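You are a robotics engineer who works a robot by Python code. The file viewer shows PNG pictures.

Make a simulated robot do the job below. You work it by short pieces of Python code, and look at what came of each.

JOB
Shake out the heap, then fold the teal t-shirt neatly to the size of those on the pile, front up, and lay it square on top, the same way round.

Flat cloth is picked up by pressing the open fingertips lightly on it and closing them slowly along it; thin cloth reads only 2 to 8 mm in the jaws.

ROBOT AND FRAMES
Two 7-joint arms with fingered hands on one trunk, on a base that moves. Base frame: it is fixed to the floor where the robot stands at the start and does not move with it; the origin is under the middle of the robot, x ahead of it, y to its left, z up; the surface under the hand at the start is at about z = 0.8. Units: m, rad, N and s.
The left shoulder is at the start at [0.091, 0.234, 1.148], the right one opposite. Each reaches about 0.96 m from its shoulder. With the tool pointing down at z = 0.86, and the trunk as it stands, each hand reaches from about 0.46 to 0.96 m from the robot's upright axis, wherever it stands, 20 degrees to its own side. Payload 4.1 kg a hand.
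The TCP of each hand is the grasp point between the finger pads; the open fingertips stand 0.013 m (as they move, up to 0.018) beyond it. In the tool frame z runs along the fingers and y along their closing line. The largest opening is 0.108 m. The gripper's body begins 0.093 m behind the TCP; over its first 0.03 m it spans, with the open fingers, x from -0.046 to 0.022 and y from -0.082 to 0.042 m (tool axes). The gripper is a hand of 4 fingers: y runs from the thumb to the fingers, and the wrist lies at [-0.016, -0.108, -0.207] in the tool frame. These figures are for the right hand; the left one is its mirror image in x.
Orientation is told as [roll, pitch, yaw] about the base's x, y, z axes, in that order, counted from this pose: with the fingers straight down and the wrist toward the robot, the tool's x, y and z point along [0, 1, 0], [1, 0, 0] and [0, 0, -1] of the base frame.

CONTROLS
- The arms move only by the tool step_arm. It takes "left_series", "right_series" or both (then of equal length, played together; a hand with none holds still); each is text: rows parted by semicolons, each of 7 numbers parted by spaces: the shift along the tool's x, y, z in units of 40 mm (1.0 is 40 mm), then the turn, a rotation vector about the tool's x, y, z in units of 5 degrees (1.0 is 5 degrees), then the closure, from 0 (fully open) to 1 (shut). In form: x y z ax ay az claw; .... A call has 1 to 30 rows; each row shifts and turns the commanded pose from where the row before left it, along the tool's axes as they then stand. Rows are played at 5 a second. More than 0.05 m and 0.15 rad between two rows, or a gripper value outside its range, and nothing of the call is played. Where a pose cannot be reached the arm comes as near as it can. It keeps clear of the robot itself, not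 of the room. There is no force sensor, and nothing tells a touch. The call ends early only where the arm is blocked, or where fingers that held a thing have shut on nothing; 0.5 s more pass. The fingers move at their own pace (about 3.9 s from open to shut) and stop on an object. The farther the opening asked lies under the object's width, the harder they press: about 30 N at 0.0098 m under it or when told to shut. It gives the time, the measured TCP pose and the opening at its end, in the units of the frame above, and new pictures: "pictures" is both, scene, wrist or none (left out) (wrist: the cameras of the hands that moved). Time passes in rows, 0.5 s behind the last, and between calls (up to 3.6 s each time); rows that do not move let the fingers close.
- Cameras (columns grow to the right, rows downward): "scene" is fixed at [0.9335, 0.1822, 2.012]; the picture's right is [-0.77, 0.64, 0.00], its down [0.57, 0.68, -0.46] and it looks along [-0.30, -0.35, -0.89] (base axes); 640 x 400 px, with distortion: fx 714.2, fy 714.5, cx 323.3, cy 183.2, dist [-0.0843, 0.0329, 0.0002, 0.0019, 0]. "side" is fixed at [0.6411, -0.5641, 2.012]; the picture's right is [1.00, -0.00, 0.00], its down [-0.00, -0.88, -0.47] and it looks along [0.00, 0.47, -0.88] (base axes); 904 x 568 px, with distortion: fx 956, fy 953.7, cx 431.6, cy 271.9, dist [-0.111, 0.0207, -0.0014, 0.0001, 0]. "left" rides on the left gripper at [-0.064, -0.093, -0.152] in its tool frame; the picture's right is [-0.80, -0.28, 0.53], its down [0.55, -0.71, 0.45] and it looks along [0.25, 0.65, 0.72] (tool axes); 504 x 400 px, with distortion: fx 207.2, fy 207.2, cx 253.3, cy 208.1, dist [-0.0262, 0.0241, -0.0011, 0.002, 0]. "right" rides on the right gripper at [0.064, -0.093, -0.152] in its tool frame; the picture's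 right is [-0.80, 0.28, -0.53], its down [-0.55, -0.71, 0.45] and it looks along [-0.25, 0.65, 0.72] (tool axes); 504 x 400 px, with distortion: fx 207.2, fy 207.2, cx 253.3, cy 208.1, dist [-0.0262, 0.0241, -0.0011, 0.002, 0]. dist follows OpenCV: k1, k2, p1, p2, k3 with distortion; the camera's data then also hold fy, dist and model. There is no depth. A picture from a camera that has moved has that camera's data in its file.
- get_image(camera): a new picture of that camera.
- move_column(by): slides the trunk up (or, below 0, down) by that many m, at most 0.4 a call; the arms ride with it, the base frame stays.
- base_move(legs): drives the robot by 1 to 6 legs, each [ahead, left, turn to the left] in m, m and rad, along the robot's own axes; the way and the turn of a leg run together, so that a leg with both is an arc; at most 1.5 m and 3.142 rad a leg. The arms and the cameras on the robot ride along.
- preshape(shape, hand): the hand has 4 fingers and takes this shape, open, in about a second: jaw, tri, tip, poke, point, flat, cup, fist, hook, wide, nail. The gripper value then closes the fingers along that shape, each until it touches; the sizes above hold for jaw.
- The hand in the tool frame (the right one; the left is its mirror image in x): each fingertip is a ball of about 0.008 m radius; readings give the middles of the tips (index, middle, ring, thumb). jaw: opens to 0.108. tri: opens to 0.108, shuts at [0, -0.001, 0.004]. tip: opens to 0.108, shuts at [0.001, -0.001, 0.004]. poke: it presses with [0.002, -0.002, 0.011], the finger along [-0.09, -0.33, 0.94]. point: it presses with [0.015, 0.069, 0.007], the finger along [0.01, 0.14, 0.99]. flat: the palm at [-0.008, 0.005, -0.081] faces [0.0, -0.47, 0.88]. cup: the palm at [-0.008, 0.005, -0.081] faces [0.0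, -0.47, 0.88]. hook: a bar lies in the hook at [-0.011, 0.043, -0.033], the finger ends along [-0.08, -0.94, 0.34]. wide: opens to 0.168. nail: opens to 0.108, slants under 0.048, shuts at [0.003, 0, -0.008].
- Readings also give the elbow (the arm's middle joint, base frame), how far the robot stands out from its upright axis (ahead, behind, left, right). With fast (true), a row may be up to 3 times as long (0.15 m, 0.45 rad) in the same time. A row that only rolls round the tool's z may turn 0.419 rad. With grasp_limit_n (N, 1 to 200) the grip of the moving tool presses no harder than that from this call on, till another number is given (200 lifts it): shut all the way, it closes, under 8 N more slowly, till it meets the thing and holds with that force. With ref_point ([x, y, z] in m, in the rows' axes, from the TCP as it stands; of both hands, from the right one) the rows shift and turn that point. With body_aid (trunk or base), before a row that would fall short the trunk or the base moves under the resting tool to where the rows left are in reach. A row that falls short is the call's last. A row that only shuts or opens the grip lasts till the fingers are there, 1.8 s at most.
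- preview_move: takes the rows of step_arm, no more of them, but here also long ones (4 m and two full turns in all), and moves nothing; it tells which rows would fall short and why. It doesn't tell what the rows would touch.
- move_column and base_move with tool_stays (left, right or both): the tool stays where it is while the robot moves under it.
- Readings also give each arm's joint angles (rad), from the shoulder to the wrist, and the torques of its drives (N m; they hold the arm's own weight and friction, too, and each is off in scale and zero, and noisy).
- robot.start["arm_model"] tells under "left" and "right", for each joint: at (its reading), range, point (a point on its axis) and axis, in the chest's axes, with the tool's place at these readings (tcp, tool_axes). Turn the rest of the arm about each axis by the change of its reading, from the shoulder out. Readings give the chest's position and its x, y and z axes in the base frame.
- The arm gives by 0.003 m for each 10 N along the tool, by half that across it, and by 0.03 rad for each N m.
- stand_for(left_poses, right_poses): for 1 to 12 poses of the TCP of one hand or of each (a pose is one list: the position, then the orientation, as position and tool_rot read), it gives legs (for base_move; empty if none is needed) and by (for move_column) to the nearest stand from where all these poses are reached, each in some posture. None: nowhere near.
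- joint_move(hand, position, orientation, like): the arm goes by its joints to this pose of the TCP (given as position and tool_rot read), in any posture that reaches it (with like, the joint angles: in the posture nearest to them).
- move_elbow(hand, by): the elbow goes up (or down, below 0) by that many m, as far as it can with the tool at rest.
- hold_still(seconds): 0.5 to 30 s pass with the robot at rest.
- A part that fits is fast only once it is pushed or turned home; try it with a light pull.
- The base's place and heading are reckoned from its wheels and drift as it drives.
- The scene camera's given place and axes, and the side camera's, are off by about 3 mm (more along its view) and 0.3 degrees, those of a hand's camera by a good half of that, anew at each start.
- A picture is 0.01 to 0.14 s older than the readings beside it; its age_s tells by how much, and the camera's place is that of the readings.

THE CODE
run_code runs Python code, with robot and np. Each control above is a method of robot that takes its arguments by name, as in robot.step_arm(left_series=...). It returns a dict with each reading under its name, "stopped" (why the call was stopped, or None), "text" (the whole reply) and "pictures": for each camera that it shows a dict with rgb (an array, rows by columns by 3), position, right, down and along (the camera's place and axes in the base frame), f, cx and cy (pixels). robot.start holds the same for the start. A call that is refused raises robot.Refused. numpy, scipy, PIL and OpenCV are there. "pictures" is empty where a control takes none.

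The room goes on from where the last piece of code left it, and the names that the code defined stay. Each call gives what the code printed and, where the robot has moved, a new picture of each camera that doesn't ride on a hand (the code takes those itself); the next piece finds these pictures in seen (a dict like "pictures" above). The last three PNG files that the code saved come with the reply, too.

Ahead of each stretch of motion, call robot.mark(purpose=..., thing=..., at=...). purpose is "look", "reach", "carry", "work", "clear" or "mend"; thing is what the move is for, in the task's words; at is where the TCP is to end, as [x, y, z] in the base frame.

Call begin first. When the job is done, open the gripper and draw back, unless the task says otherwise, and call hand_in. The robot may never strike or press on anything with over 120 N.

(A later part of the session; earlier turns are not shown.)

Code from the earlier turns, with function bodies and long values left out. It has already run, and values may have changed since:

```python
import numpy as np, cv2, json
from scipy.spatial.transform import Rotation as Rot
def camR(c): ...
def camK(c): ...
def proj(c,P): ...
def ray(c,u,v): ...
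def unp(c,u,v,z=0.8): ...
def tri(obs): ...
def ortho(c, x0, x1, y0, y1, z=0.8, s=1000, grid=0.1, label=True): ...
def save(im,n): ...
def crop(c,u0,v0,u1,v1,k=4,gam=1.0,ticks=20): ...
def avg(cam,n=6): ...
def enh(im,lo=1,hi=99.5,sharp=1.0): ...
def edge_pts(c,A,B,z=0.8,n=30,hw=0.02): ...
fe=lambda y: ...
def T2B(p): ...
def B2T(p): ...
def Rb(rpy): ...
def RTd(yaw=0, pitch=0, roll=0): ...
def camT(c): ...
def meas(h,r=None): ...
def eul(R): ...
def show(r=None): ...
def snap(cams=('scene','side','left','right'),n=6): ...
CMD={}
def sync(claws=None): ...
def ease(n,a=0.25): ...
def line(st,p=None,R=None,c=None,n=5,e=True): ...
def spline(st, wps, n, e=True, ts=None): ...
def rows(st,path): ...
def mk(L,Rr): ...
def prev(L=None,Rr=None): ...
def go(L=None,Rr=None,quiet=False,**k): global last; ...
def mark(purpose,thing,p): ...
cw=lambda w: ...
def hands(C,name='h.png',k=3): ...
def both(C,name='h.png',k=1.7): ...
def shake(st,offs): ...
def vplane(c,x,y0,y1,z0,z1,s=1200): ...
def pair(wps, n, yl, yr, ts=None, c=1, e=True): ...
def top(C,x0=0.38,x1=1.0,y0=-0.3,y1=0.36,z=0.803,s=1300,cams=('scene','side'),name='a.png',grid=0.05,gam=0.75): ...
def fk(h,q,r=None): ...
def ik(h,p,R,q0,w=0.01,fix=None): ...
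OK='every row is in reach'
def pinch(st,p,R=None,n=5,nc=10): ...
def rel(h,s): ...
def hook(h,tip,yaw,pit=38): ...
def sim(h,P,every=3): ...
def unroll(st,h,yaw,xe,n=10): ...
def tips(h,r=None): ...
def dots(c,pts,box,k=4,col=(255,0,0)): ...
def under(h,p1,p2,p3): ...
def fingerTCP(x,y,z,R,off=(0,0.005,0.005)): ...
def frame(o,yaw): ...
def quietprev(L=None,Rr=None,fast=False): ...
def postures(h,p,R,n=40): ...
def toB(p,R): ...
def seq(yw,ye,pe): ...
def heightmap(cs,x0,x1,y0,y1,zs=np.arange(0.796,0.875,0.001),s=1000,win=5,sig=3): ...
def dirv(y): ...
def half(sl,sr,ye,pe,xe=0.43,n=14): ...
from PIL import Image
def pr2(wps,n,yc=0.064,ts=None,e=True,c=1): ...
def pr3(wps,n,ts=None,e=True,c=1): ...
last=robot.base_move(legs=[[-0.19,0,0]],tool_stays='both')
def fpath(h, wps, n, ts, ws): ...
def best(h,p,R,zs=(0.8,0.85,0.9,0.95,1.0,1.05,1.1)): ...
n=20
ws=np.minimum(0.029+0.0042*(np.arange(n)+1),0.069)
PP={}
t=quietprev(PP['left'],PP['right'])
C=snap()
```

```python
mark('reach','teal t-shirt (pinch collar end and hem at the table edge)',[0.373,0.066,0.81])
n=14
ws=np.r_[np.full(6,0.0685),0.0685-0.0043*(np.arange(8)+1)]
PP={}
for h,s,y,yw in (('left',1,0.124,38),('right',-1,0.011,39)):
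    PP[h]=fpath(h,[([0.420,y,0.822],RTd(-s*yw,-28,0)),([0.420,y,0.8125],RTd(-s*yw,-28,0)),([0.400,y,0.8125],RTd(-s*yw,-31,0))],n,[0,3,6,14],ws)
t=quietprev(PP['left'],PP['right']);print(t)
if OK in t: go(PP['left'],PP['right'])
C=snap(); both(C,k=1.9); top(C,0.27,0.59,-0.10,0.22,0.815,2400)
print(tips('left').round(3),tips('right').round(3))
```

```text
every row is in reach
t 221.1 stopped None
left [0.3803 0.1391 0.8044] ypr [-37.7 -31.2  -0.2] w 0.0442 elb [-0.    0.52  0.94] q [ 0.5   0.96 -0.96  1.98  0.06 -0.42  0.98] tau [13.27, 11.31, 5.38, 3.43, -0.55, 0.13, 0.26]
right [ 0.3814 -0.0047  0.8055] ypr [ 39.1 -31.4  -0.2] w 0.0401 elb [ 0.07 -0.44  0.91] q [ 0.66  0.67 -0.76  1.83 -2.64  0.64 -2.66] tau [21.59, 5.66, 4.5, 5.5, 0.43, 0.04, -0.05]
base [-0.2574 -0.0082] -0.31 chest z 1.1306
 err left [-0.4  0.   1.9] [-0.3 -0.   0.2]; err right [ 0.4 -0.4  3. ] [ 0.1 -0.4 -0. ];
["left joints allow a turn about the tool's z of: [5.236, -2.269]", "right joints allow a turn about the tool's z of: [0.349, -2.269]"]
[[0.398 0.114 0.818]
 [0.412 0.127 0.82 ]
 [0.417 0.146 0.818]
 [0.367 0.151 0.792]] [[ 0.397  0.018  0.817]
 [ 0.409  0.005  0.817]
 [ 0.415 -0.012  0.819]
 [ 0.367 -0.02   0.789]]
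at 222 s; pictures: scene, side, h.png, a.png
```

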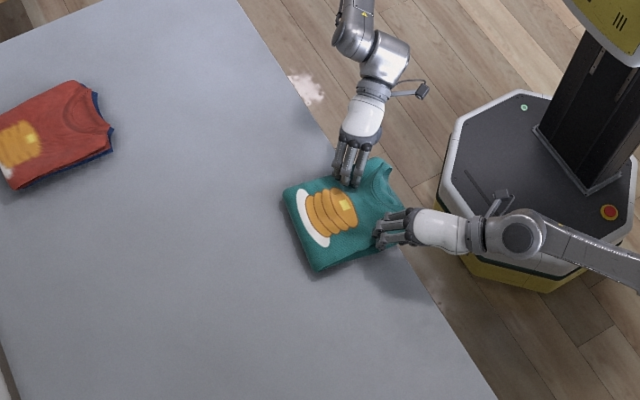

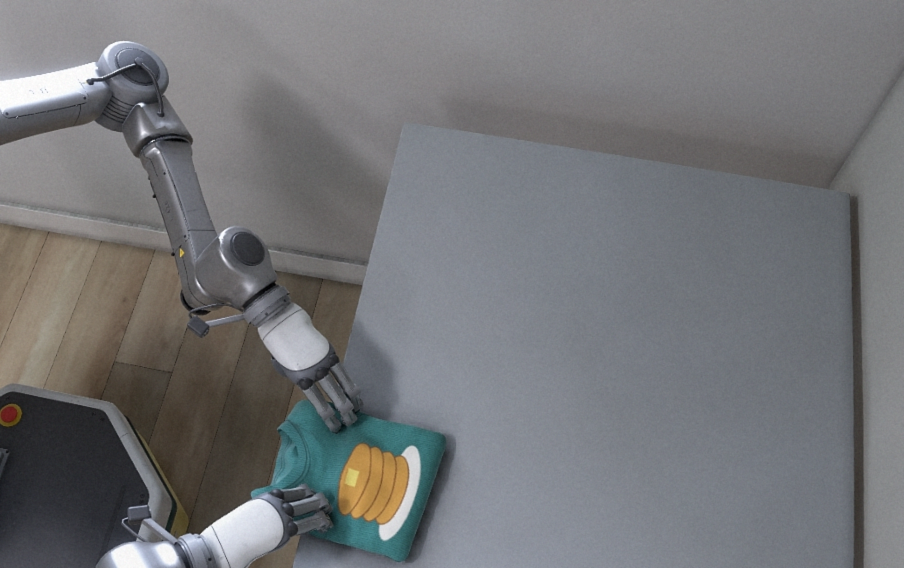

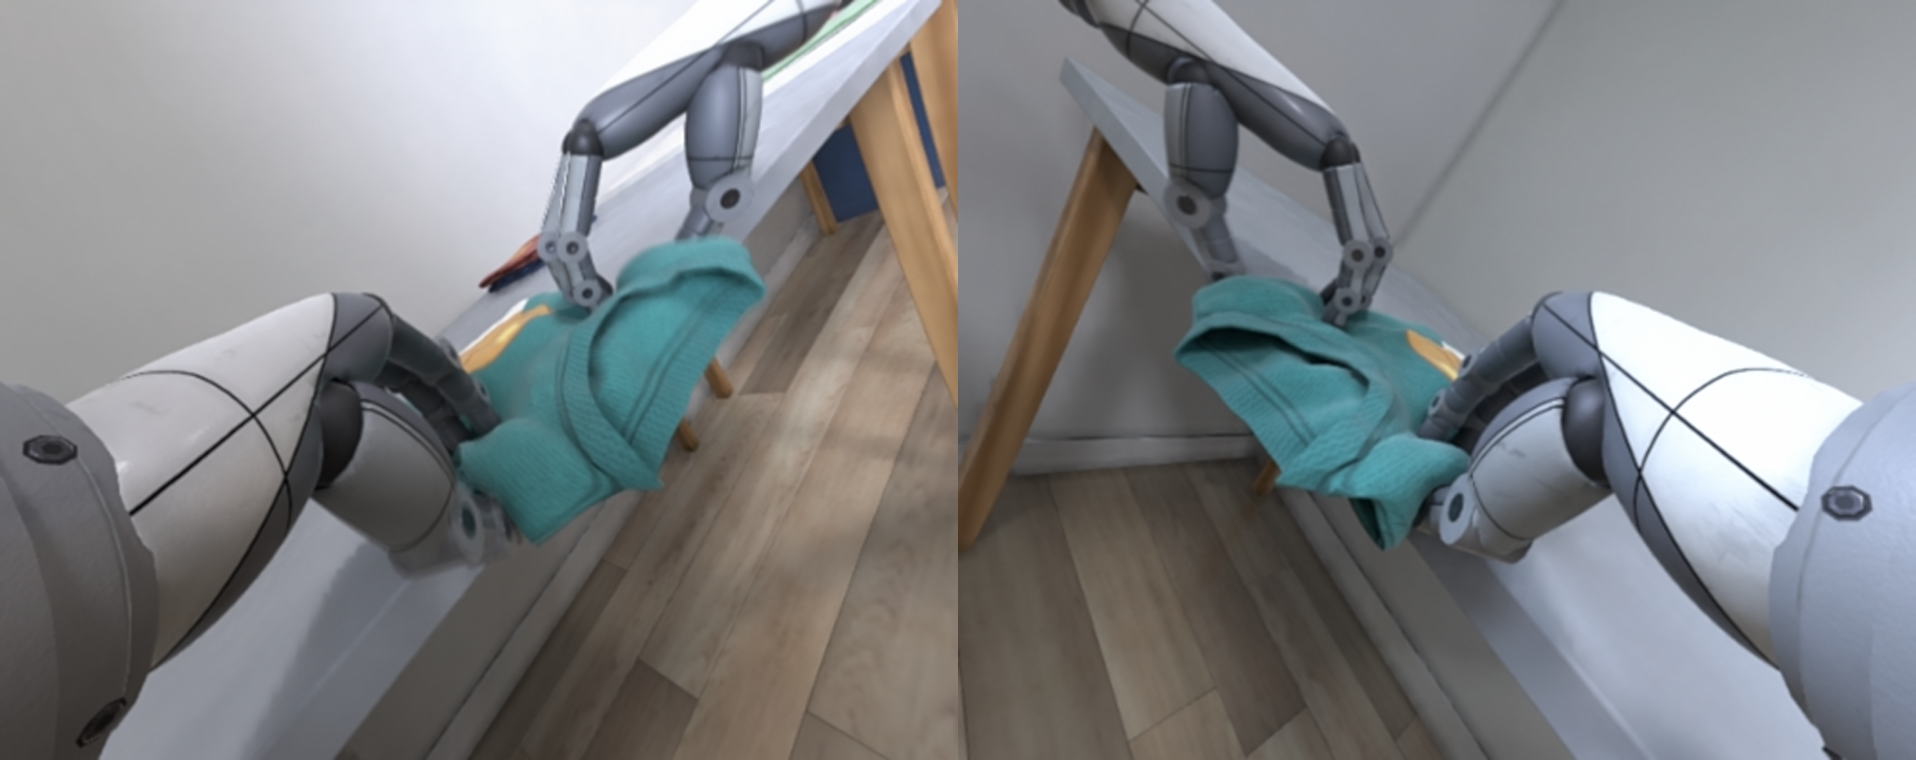

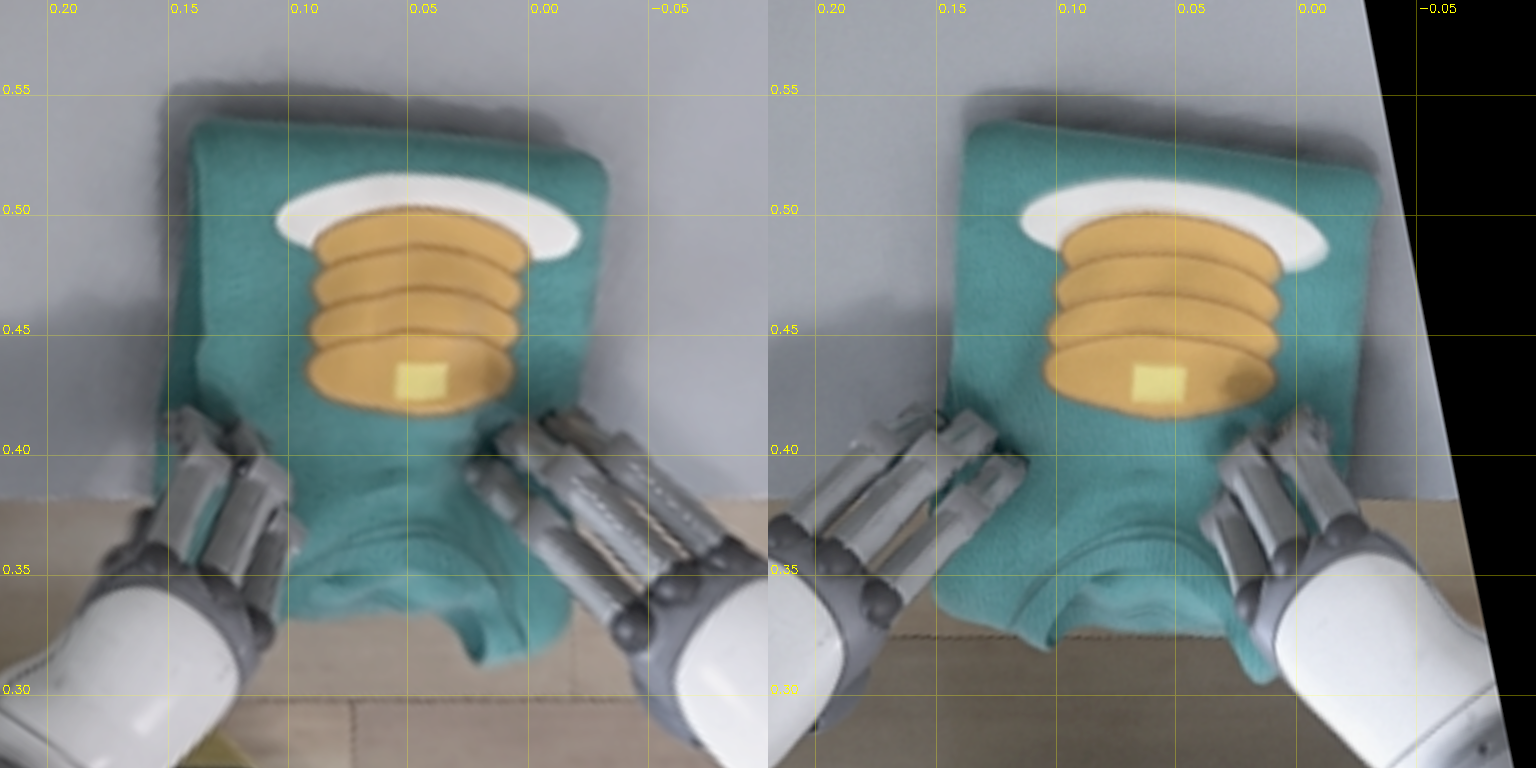

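```python
def fpath2(h,f0,wps,n,ts,ws,w0):
    p0,R_,c0=CMD[h]
    P=spline((np.array(f0),R_,0),[(p,R,0) for p,R in wps],n,False,ts)
    out=[];wl=np.r_[w0,ws[:-1]]
    for (f,R,_),w,wa in zip(P,ws,wl):
        wa=max(0.5*(w+wa),0.006)
        out.append((f-R@np.array([0,wa/2+0.008,0.004]),R,float(np.clip(cw(w),0,1))))
    return out
n=13
ws=np.maximum(0.034-0.0038*(np.arange(n)+1),0)
PP={}
for h,s,y,yw,xe in (('left',1,0.124,38,0.376),('right',-1,0.011,39,0.378)):
    PP[h]=fpath2(h,[0.400,y,0.8125],[([0.389,y,0.8145],RTd(-s*yw,-33,0)),([xe,y,0.8155],RTd(-s*yw,-35,0)),([xe,y,0.8165],RTd(-s*yw,-35,0))],n,[0,4,9,13],ws,0.036)
t=quietprev(PP['left'],PP['right']);print(t)
if OK in t: go(PP['left'],PP['right'])
C=snap(); both(C,k=1.9); top(C,0.27,0.59,-0.10,0.22,0.815,2400)
print(tips('left').round(3),tips('right').round(3))
```

```text
every row is in reach
t 226.8 stopped None
left [0.3667 0.1306 0.8143] ypr [-38.1 -35.    0. ] w 0.0127 elb [-0.02  0.51  0.92] q [ 0.42  0.92 -0.89  2.01 -0.03 -0.4   0.98] tau [13.61, 11.24, 5.84, 4.06, -0.87, 0.45, 0.2]
right [0.3691 0.003  0.8142] ypr [ 39.2 -35.2  -0.1] w 0.0101 elb [ 0.06 -0.43  0.89] q [ 0.6   0.65 -0.72  1.88 -2.72  0.62 -2.64] tau [21.82, 5.66, 5.55, 6.09, 0.33, -0.44, 0.0]
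base [-0.2574 -0.0082] -0.31 chest z 1.1306
 err left [-0.4 -0.4  0.8] [-0.  -0.  -0.1]; err right [-0.1 -0.9  0.7] [ 0.  -0.2  0.1];
["left joints allow a turn about the tool's z of: [5.236, -2.269]", "right joints allow a turn about the tool's z of: [0.349, -2.269]"]
[[0.375 0.113 0.82 ]
 [0.386 0.129 0.821]
 [0.391 0.146 0.821]
 [0.363 0.13  0.815]] [[ 0.375  0.017  0.82 ]
 [ 0.386  0.005  0.82 ]
 [ 0.393 -0.011  0.82 ]
 [ 0.366  0.003  0.813]]
at 228 s; pictures: scene, side, h.png, a.png
```

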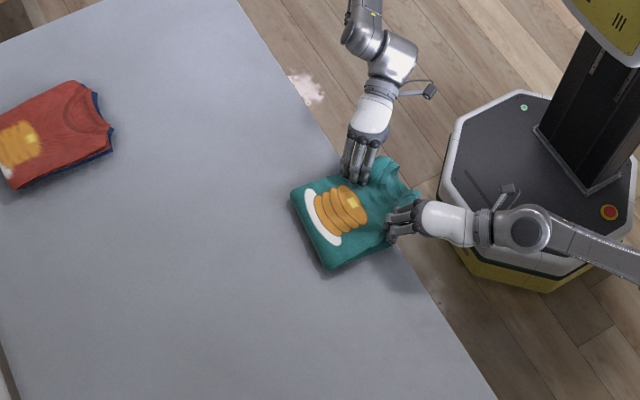

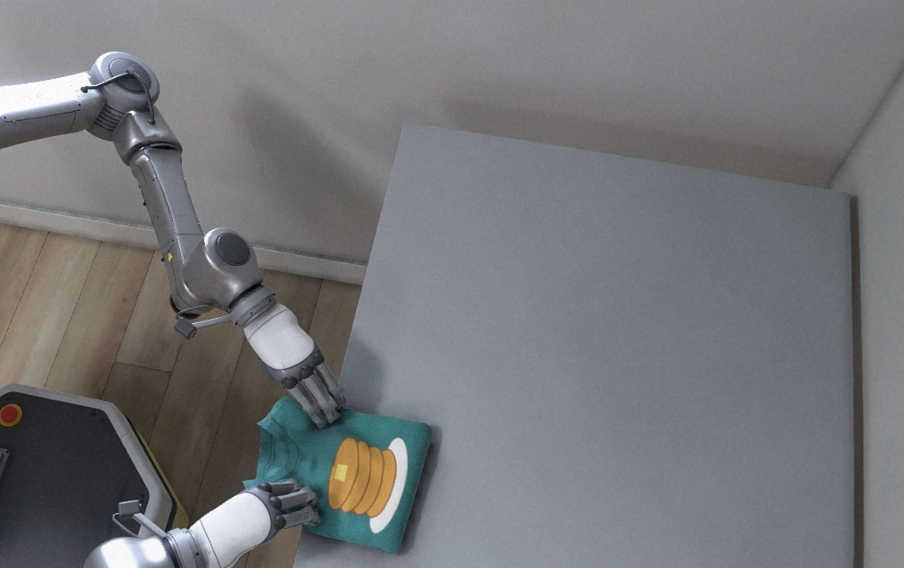

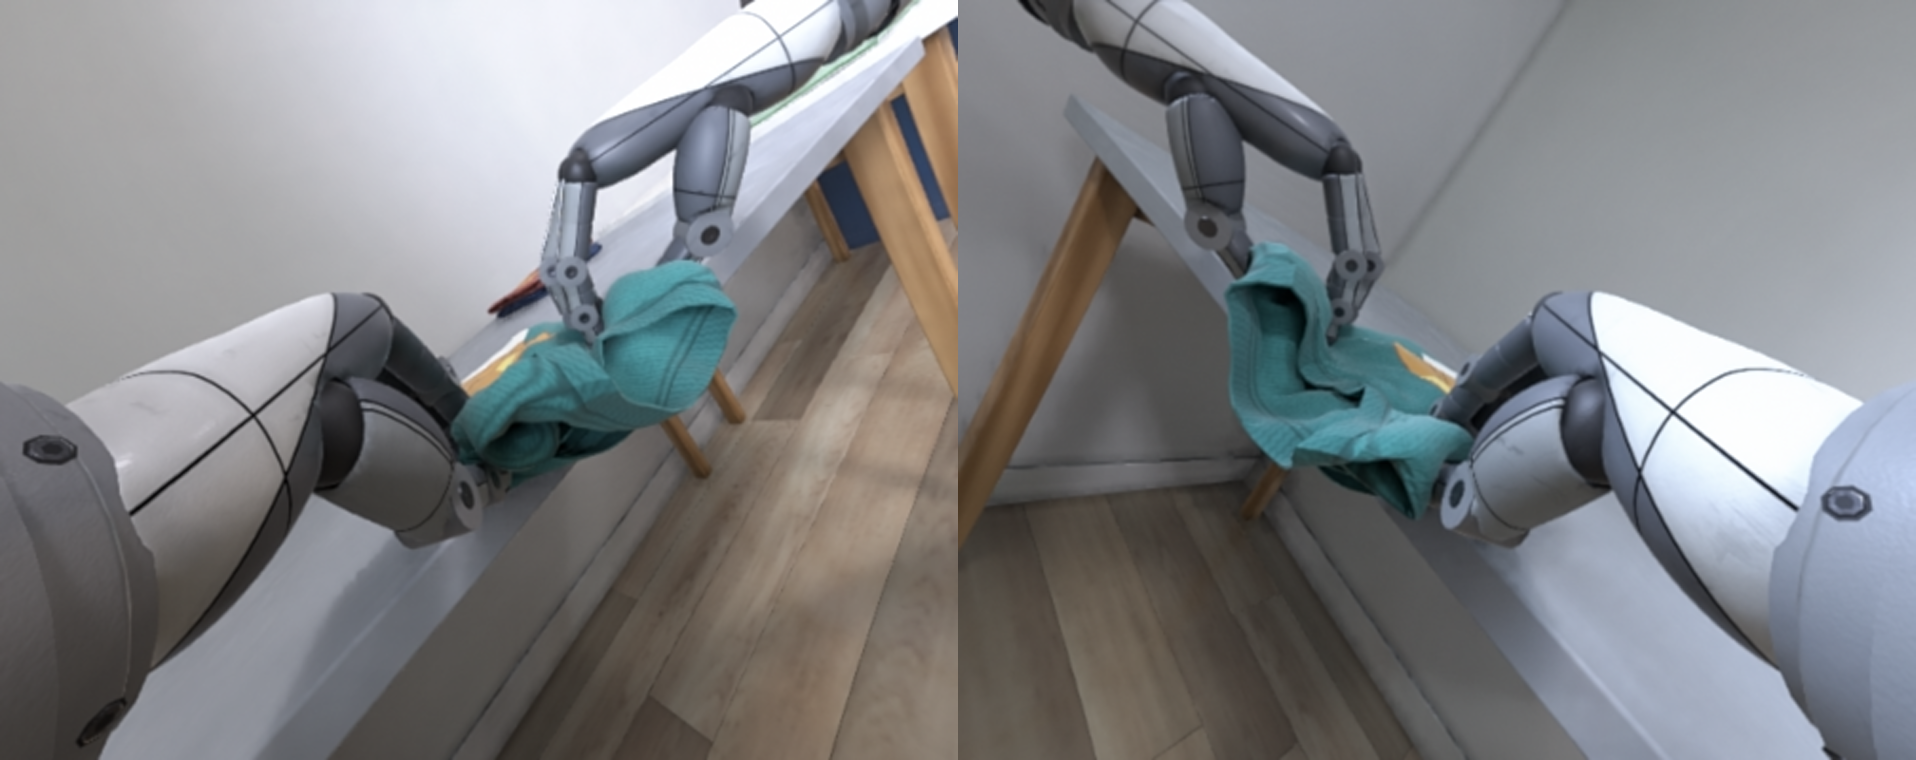

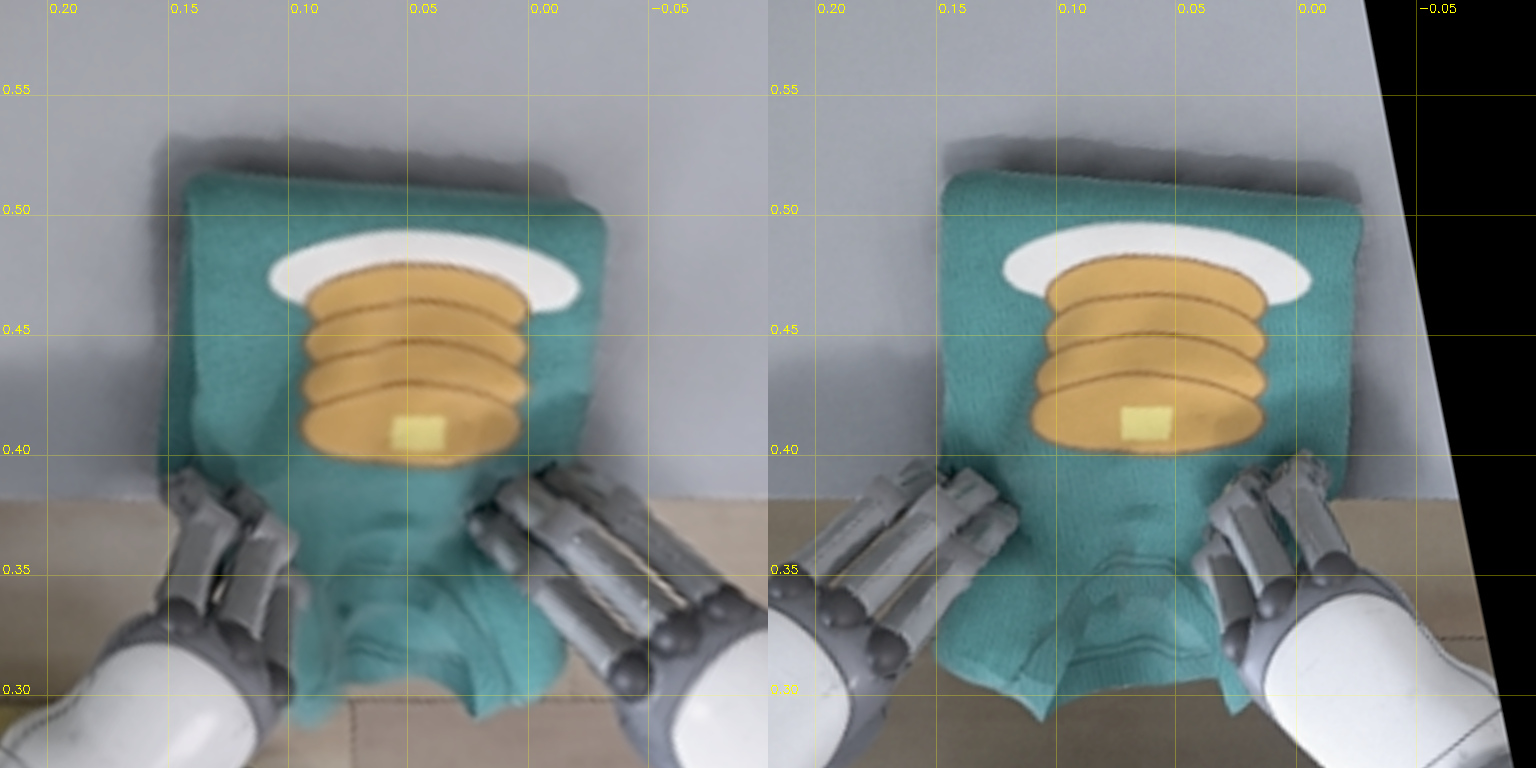

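```python
C=snap()
a=crop(C['left'],220,120,400,300,k=5,gam=0.6); b=crop(C['right'],120,120,300,300,k=5,gam=0.6)
Image.fromarray(np.hstack([np.array(a),np.array(b)]).astype(np.uint8)).save('h.png')
print(last['left_fingertips'],last['right_fingertips'])
```

```text
[[-0.009, 0.0174, 0.0048], [0.0101, 0.017, 0.0041], [0.027, 0.0112, 0.0], [-0.0028, -0.0014, -0.0013]] [[0.0068, 0.0144, 0.0033], [-0.0092, 0.015, 0.0038], [-0.0265, 0.0113, 0.0007], [0.0017, -0.0032, -0.0002]]
at 229 s; pictures: h.png
```

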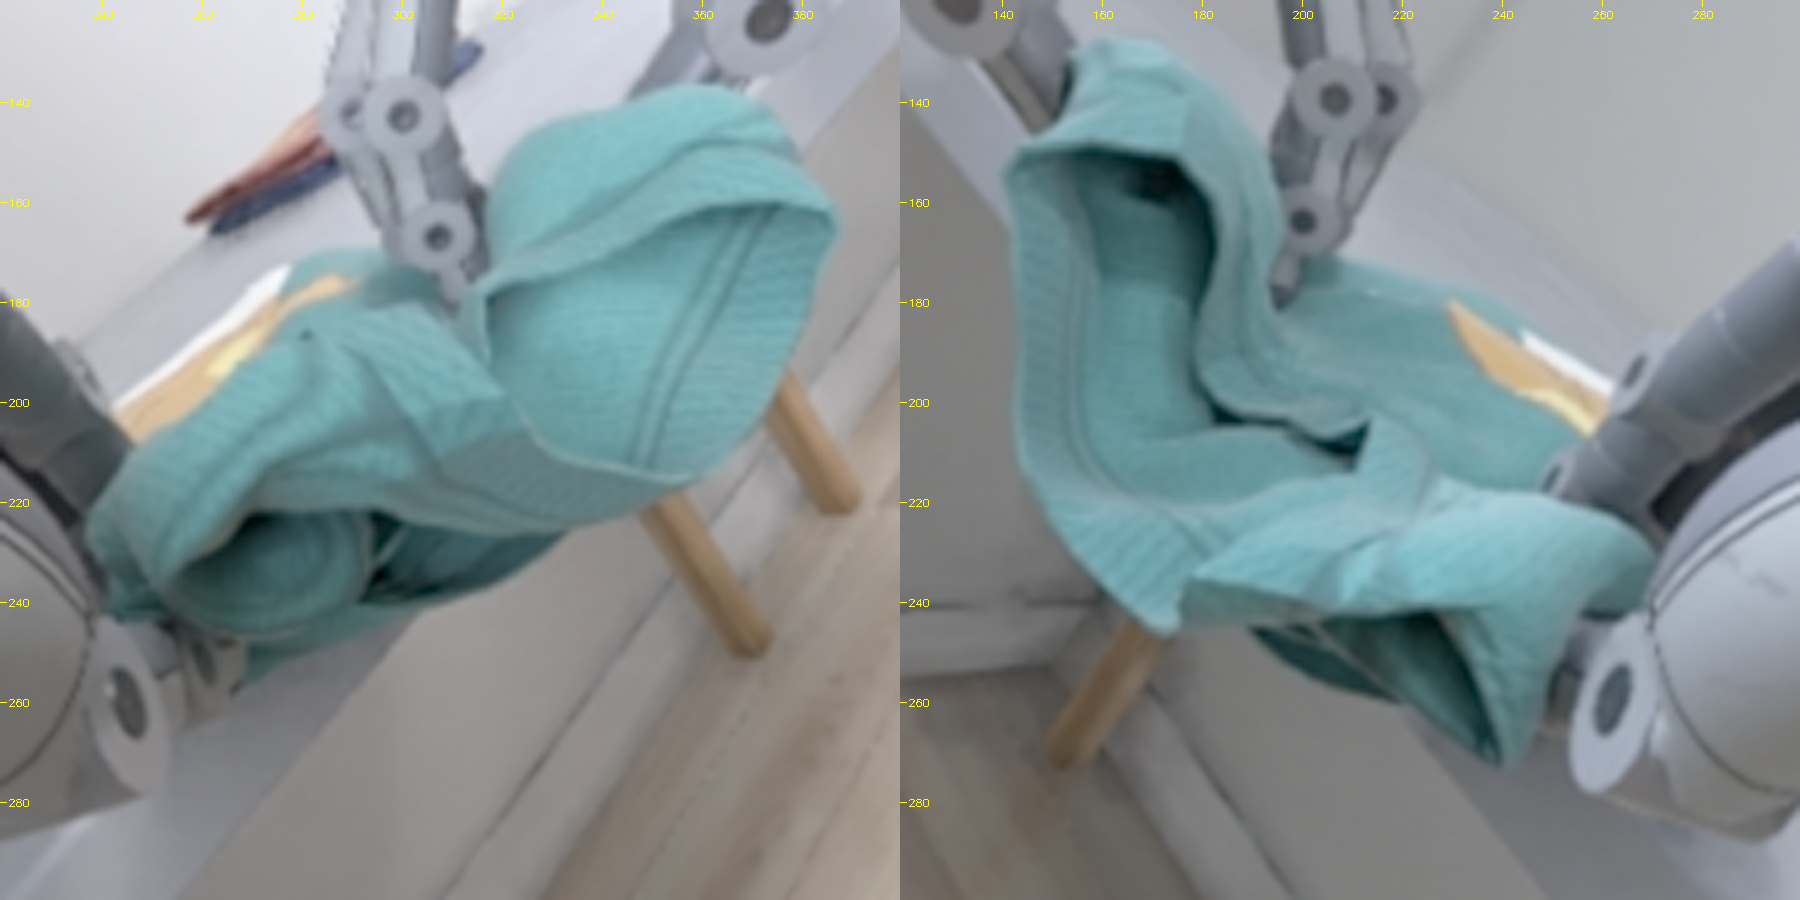

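```python
mark('carry','teal t-shirt (to the pile)',[0.825,-0.372,0.865])
def mv(d,n,dy=0,yaw=None,pitch=None,e=True):
    out=[]
    for h,s in (('left',1),('right',-1)):
        p,R,c=CMD[h]
        R2=R if yaw is None else RTd(-s*yaw,pitch)
        out.append(line(CMD[h],p+np.array(d)+[0,s*dy,0],R2,c,n,e))
    return out
L,Rr=mv([0.012,0,0.07],6,dy=0.002,yaw=36,pitch=-35)
t=quietprev(L,Rr);print(t)
if OK in t: go(L,Rr)
C=snap(); both(C,k=1.9); top(C,0.27,0.59,-0.10,0.22,0.815,2400)
```

```text
every row is in reach
t 231.2 stopped None
left [0.3785 0.1324 0.8831] ypr [-36.2 -34.9  -0.1] w 0.0128 elb [0.   0.53 0.96] q [ 0.54  1.01 -0.89  2.12  0.09 -0.53  1.02] tau [15.36, 12.37, 7.82, 3.28, -1.18, 0.46, 0.23]
right [0.3814 0.0011 0.8826] ypr [ 36.4 -35.   -0.4] w 0.0088 elb [ 0.08 -0.43  0.91] q [ 0.68  0.64 -0.64  1.96 -2.68  0.82 -2.61] tau [25.86, 6.01, 7.02, 6.11, 0.13, -0.74, 0.04]
base [-0.2574 -0.0082] -0.31 chest z 1.1306
 err left [-0.5 -0.5 -0.4] [-0.   0.1 -0.3]; err right [ 0.2 -0.8 -0.9] [-0.3 -0.2  0.1];
["left joints allow a turn about the tool's z of: [5.236, -1.92]", "right joints allow a turn about the tool's z of: [0.175, -0.524]"]
at 231 s; pictures: scene, side, h.png, a.png
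```

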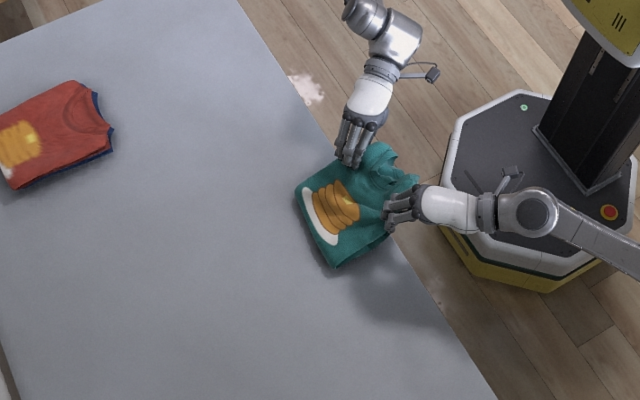

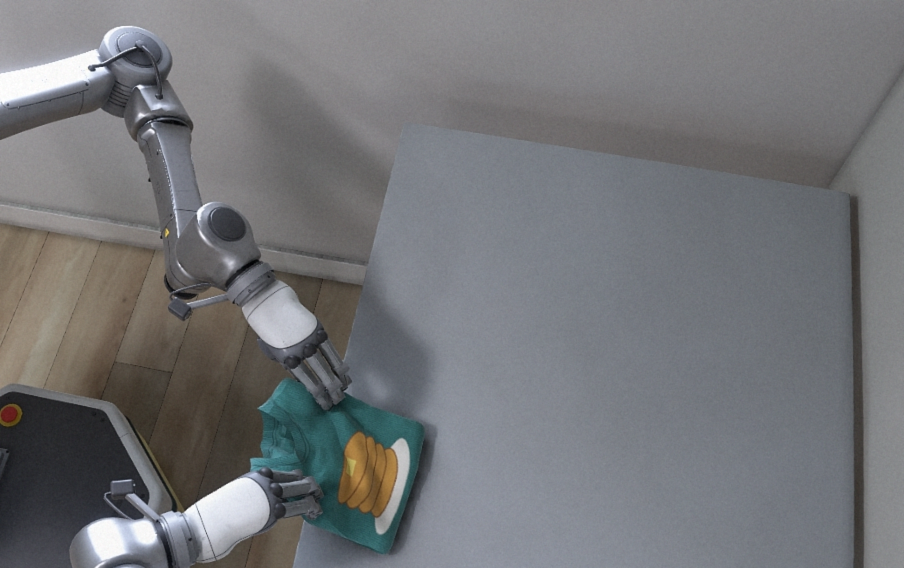

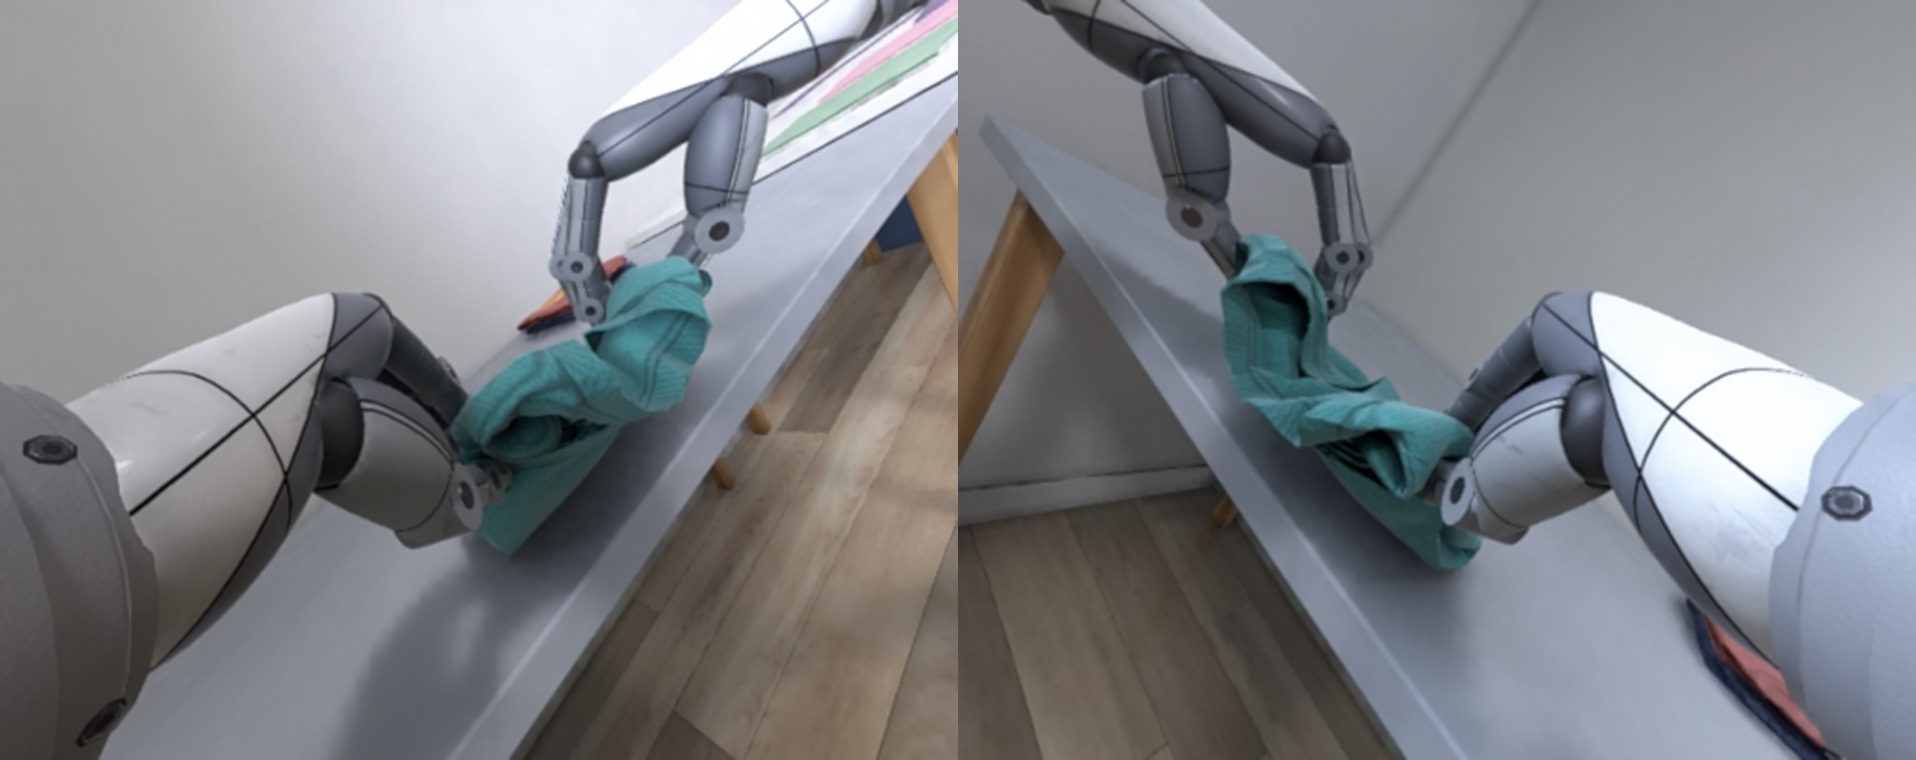

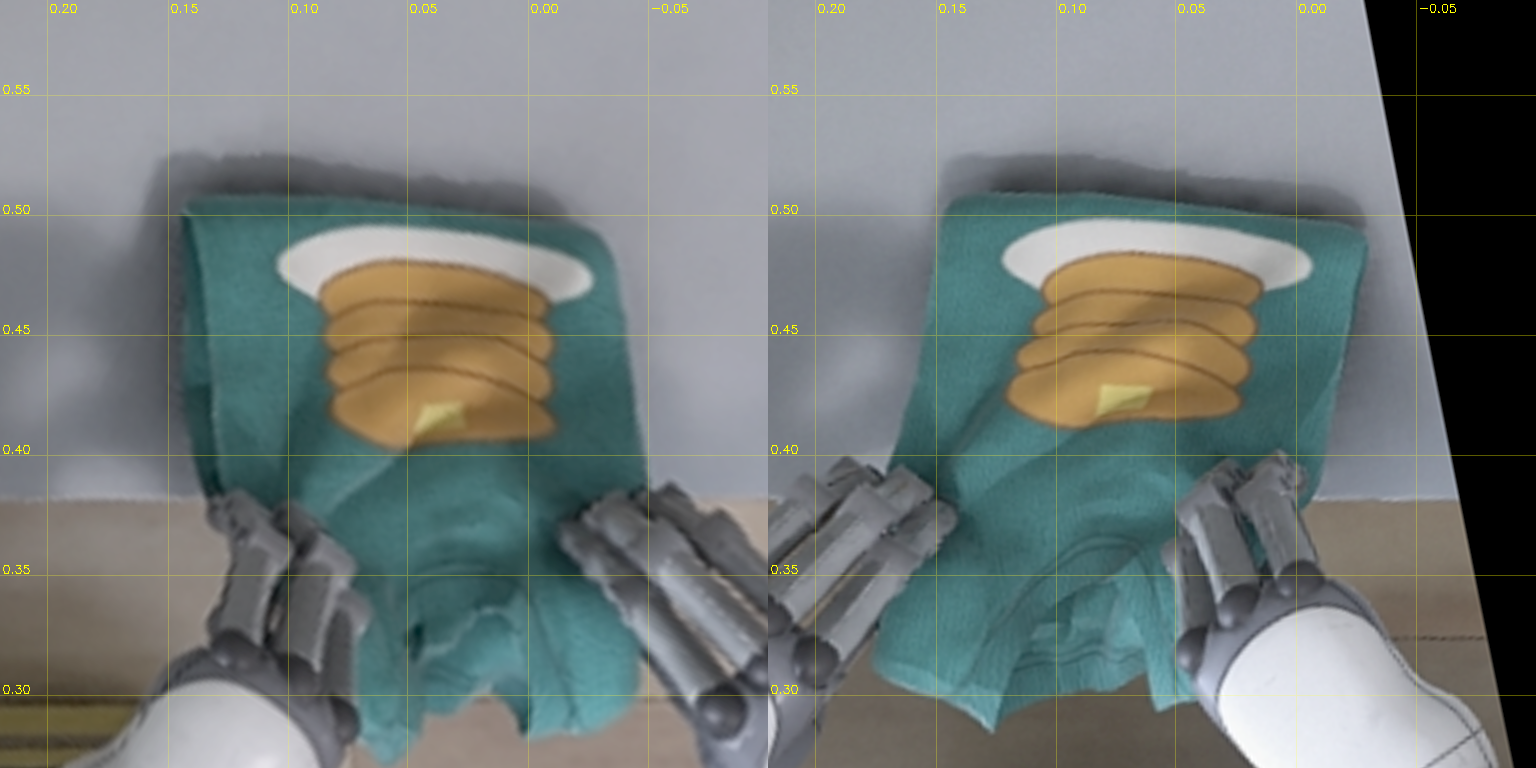

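```python
def mv2(wps,n,ts=None,e=True,c=None):
    # wps: (x, yc, z, half gap, yaw, pitch, skew)
    L=spline(CMD['left'],[([x-sk,yc+g,z],RTd(-yw,pt),c) for x,yc,z,g,yw,pt,sk in wps],n,e,ts)
    Rr=spline(CMD['right'],[([x+sk,yc-g,z],RTd(yw,pt),c) for x,yc,z,g,yw,pt,sk in wps],n,e,ts)
    return L,Rr
L,Rr=mv2([(0.415,0.067,0.955,0.066,34,-36,0.0015),(0.47,0.05,1.005,0.0665,32,-36,0.002),(0.53,0.01,1.02,0.0665,30,-36,0.002)],14)
t=quietprev(L,Rr);print(t); sim('right',Rr,4)
if OK in t: go(L,Rr)
C=snap(); both(C,k=1.9); top(C,0.37,0.75,-0.16,0.22,0.9,2000)
```

```text
every row is in reach
right 3 [ 0.78  0.65 -0.6   1.93 -2.62  0.87 -2.61] 0.0 elb [ 0.11 -0.42  0.94] wr [ 0.24 -0.13  1.04]
right 7 [ 0.92  0.66 -0.57  1.79 -2.5   0.88 -2.65] 0.0 elb [ 0.14 -0.41  0.99] wr [ 0.29 -0.14  1.1 ]
right 11 [ 1.    0.69 -0.57  1.58 -2.36  0.78 -2.78] 0.0 elb [ 0.15 -0.41  1.02] wr [ 0.35 -0.16  1.12]
right 13 [ 1.02  0.7  -0.58  1.52 -2.32  0.75 -2.82] 0.0 elb [ 0.15 -0.42  1.02] wr [ 0.36 -0.18  1.12]
t 234.7 stopped None
left [0.5275 0.0756 1.0202] ypr [-30.2 -36.1  -0.2] w 0.0128 elb [0.14 0.45 1.05] q [ 1.04  0.86 -0.97  1.81  0.4  -0.68  0.99] tau [22.52, 10.94, 9.41, 0.79, -1.4, 0.75, 0.2]
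right [ 0.5328 -0.0566  1.0193] ypr [ 30.1 -36.1  -0. ] w 0.0088 elb [ 0.16 -0.43  1.05] q [ 1.08  0.77 -0.7   1.54 -2.32  0.7  -2.7 ] tau [33.52, 8.04, 8.04, 3.34, 0.25, -0.85, -0.14]
base [-0.2575 -0.0082] -0.31 chest z 1.1306
 err left [-0.5 -0.9  0.2] [-0.2 -0.  -0.3]; err right [ 0.8 -0.1 -0.7] [ 0.  -0.1  0.1];
["left joints allow a turn about the tool's z of: [0.524, -2.443]", "right joints allow a turn about the tool's z of: [6.283, -0.175]"]
at 236 s; pictures: scene, side, h.png, a.png
```

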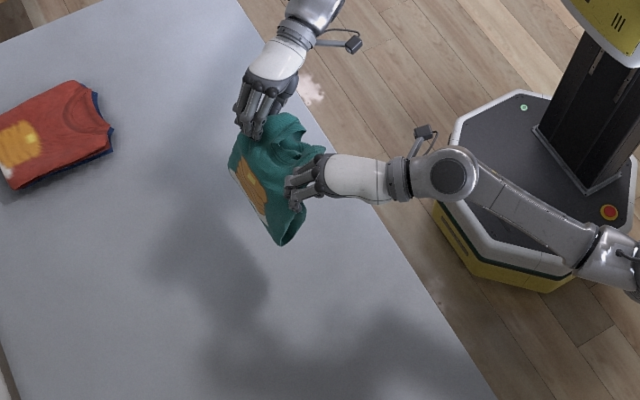

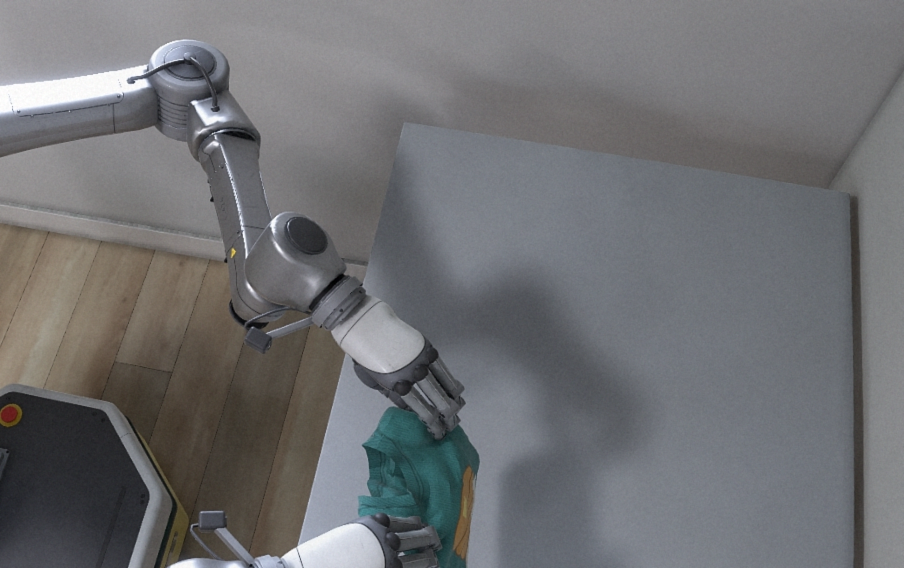

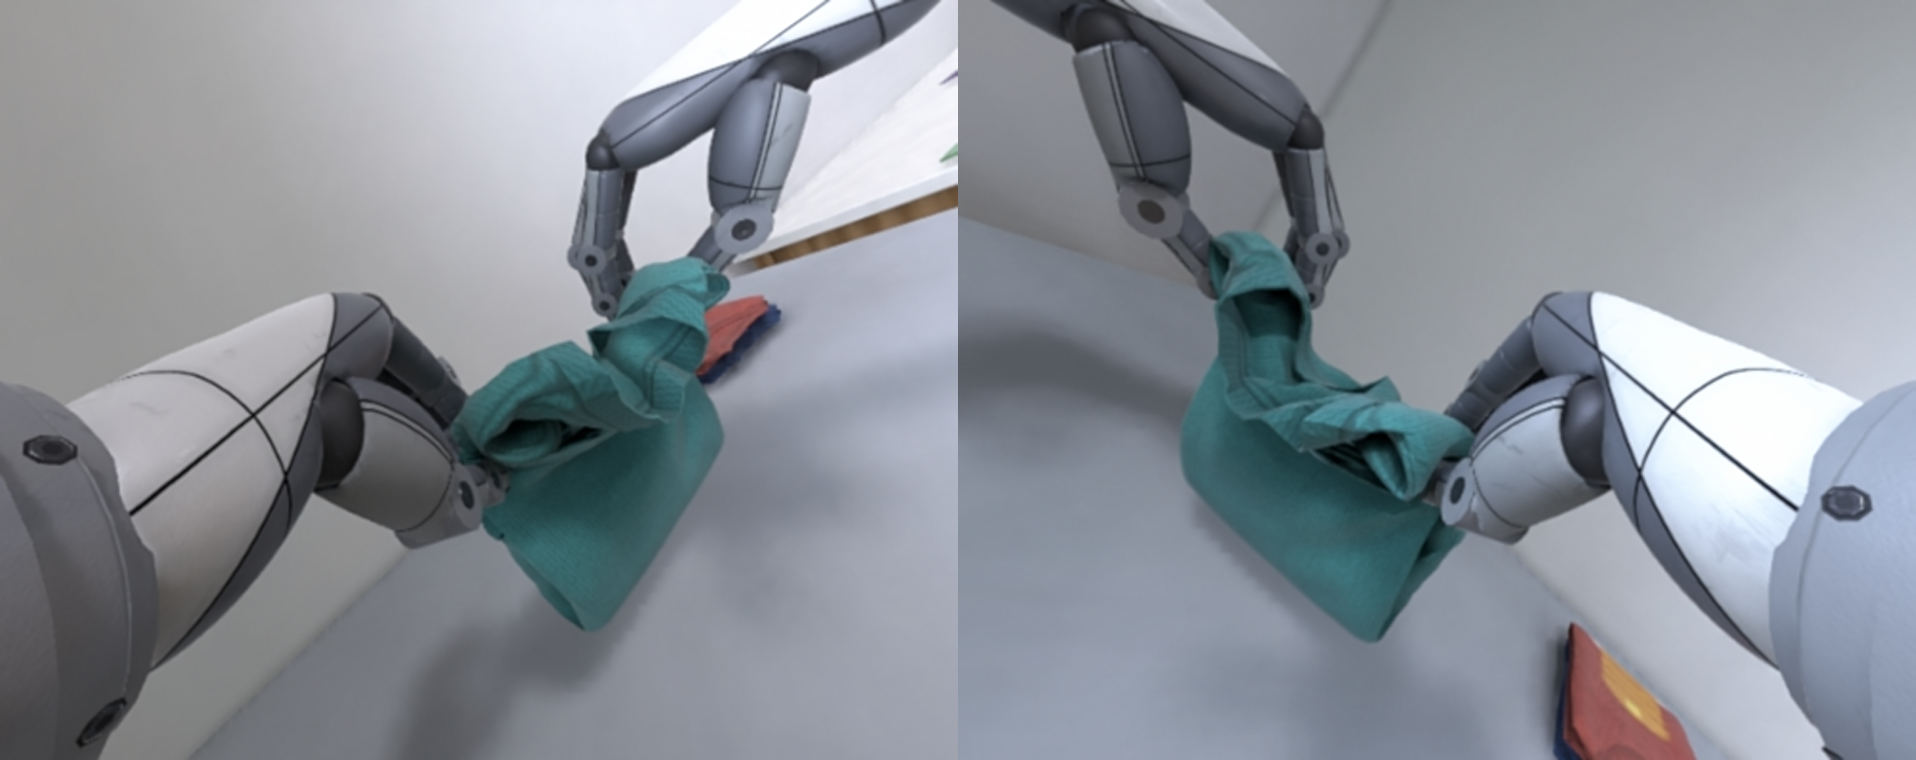

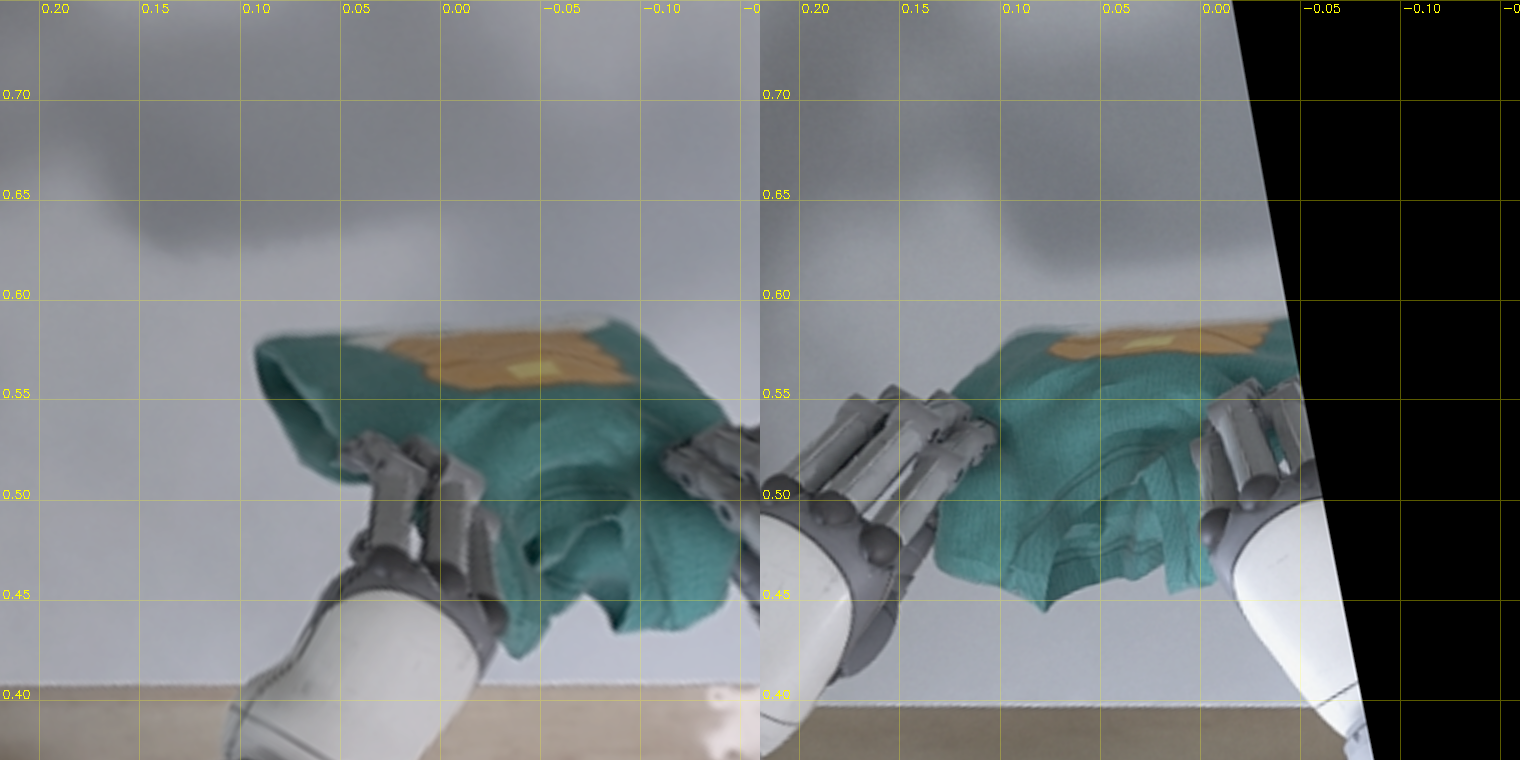

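```python
Lc,Rc=C['left'],C['right']
for nm,a,b in [('cornL',(311.6,331.6),(119,246)),('cornR',(380,229),(219.5,337))]:
    P,r=tri([(Lc,*a),(Rc,*b)]);print(nm,P.round(3),r)
P,r=tri([(Lc,311.6,331.6),(C['scene'],281,246)]);print(P.round(3),r)
top(C,0.70,1.02,-0.53,-0.21,0.828,2400,cams=('scene','right'))
for xb,yb in ((0.10,-0.36),(0.12,-0.38)):
    d=np.array([-0.2575-xb,-0.008-yb,0])
    for h,s in (('left',1),('right',-1)):
        y=-0.367+s*0.0665
        P=spline(CMD[h],[(np.array([0.925,y,1.0])+d,RTd(-s*30,-36),1),(np.array([0.87,y,0.93])+d,RTd(-s*32,-36),1),(np.array([0.83,y,0.862])+d,RTd(-s*34,-36),1),(np.array([0.78,y+s*0.06,0.87])+d,RTd(-s*34,-30),1)],16,False,ts=[0,1,2,3,4])
        sim(h,P,4)
```

```text
cornL [0.553 0.081 0.892] [0.0006 0.0006]
cornR [ 0.57  -0.087  0.9  ] [0.0003 0.0003]
[0.575 0.08  0.871] [0.0013 0.0013]
left 3 [ 1.08  0.74 -1.01  1.61  0.39 -0.61  0.95] 0.0 elb [0.16 0.41 1.04] wr [0.39 0.17 1.1 ]
left 7 [ 0.89  0.74 -0.97  1.75  0.21 -0.61  0.99] 0.0 elb [0.12 0.43 0.98] wr [0.34 0.18 1.03]
left 11 [ 0.72  0.71 -0.96  1.77  0.06 -0.54  0.99] 0.0 elb [0.08 0.43 0.92] wr [0.31 0.18 0.97]
left 15 [ 0.71  0.93 -0.99  1.99  0.2  -0.61  1.  ] 0.0 elb [0.06 0.5  0.97] wr [0.27 0.24 1.  ]
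right 3 [ 1.09  0.76 -0.75  1.36 -2.17  0.56 -2.88] 0.0 elb [ 0.16 -0.43  1.05] wr [ 0.39 -0.2   1.1 ]
right 7 [ 0.91  0.79 -0.71  1.55 -2.32  0.54 -2.79] 0.0 elb [ 0.12 -0.45  1.  ] wr [ 0.34 -0.21  1.03]
right 11 [ 0.76  0.78 -0.72  1.62 -2.41  0.46 -2.78] 0.0 elb [ 0.09 -0.46  0.96] wr [ 0.31 -0.21  0.97]
right 15 [ 0.72  0.98 -0.72  1.78 -2.27  0.54 -2.79] 0.0 elb [ 0.05 -0.52  0.99] wr [ 0.27 -0.27  1.  ]
left 3 [ 1.04  0.8  -0.99  1.71  0.38 -0.63  0.97] 0.0 elb [0.15 0.43 1.03] wr [0.37 0.19 1.1 ]
left 7 [ 0.84  0.8  -0.96  1.83  0.2  -0.61  1.  ] 0.0 elb [0.11 0.45 0.98] wr [0.32 0.2  1.03]
left 11 [ 0.67  0.76 -0.94  1.85  0.05 -0.54  0.99] 0.0 elb [0.07 0.45 0.92] wr [0.29 0.2  0.97]
left 15 [ 0.65  0.99 -0.97  2.05  0.18 -0.6   1.01] 0.0 elb [0.03 0.52 0.97] wr [0.25 0.26 1.  ]
right 3 [ 1.07  0.75 -0.72  1.46 -2.29  0.63 -2.76] 0.0 elb [ 0.16 -0.43  1.04] wr [ 0.37 -0.18  1.1 ]
right 7 [ 0.89  0.77 -0.7   1.64 -2.44  0.61 -2.68] 0.0 elb [ 0.12 -0.45  0.99] wr [ 0.32 -0.19  1.03]
right 11 [ 0.74  0.76 -0.71  1.71 -2.53  0.54 -2.68] 0.0 elb [ 0.09 -0.46  0.95] wr [ 0.29 -0.19  0.97]
right 15 [ 0.7   0.95 -0.7   1.87 -2.39  0.61 -2.68] 0.0 elb [ 0.05 -0.52  0.98] wr [ 0.25 -0.25  1.  ]
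at 236 s; pictures: a.png
```

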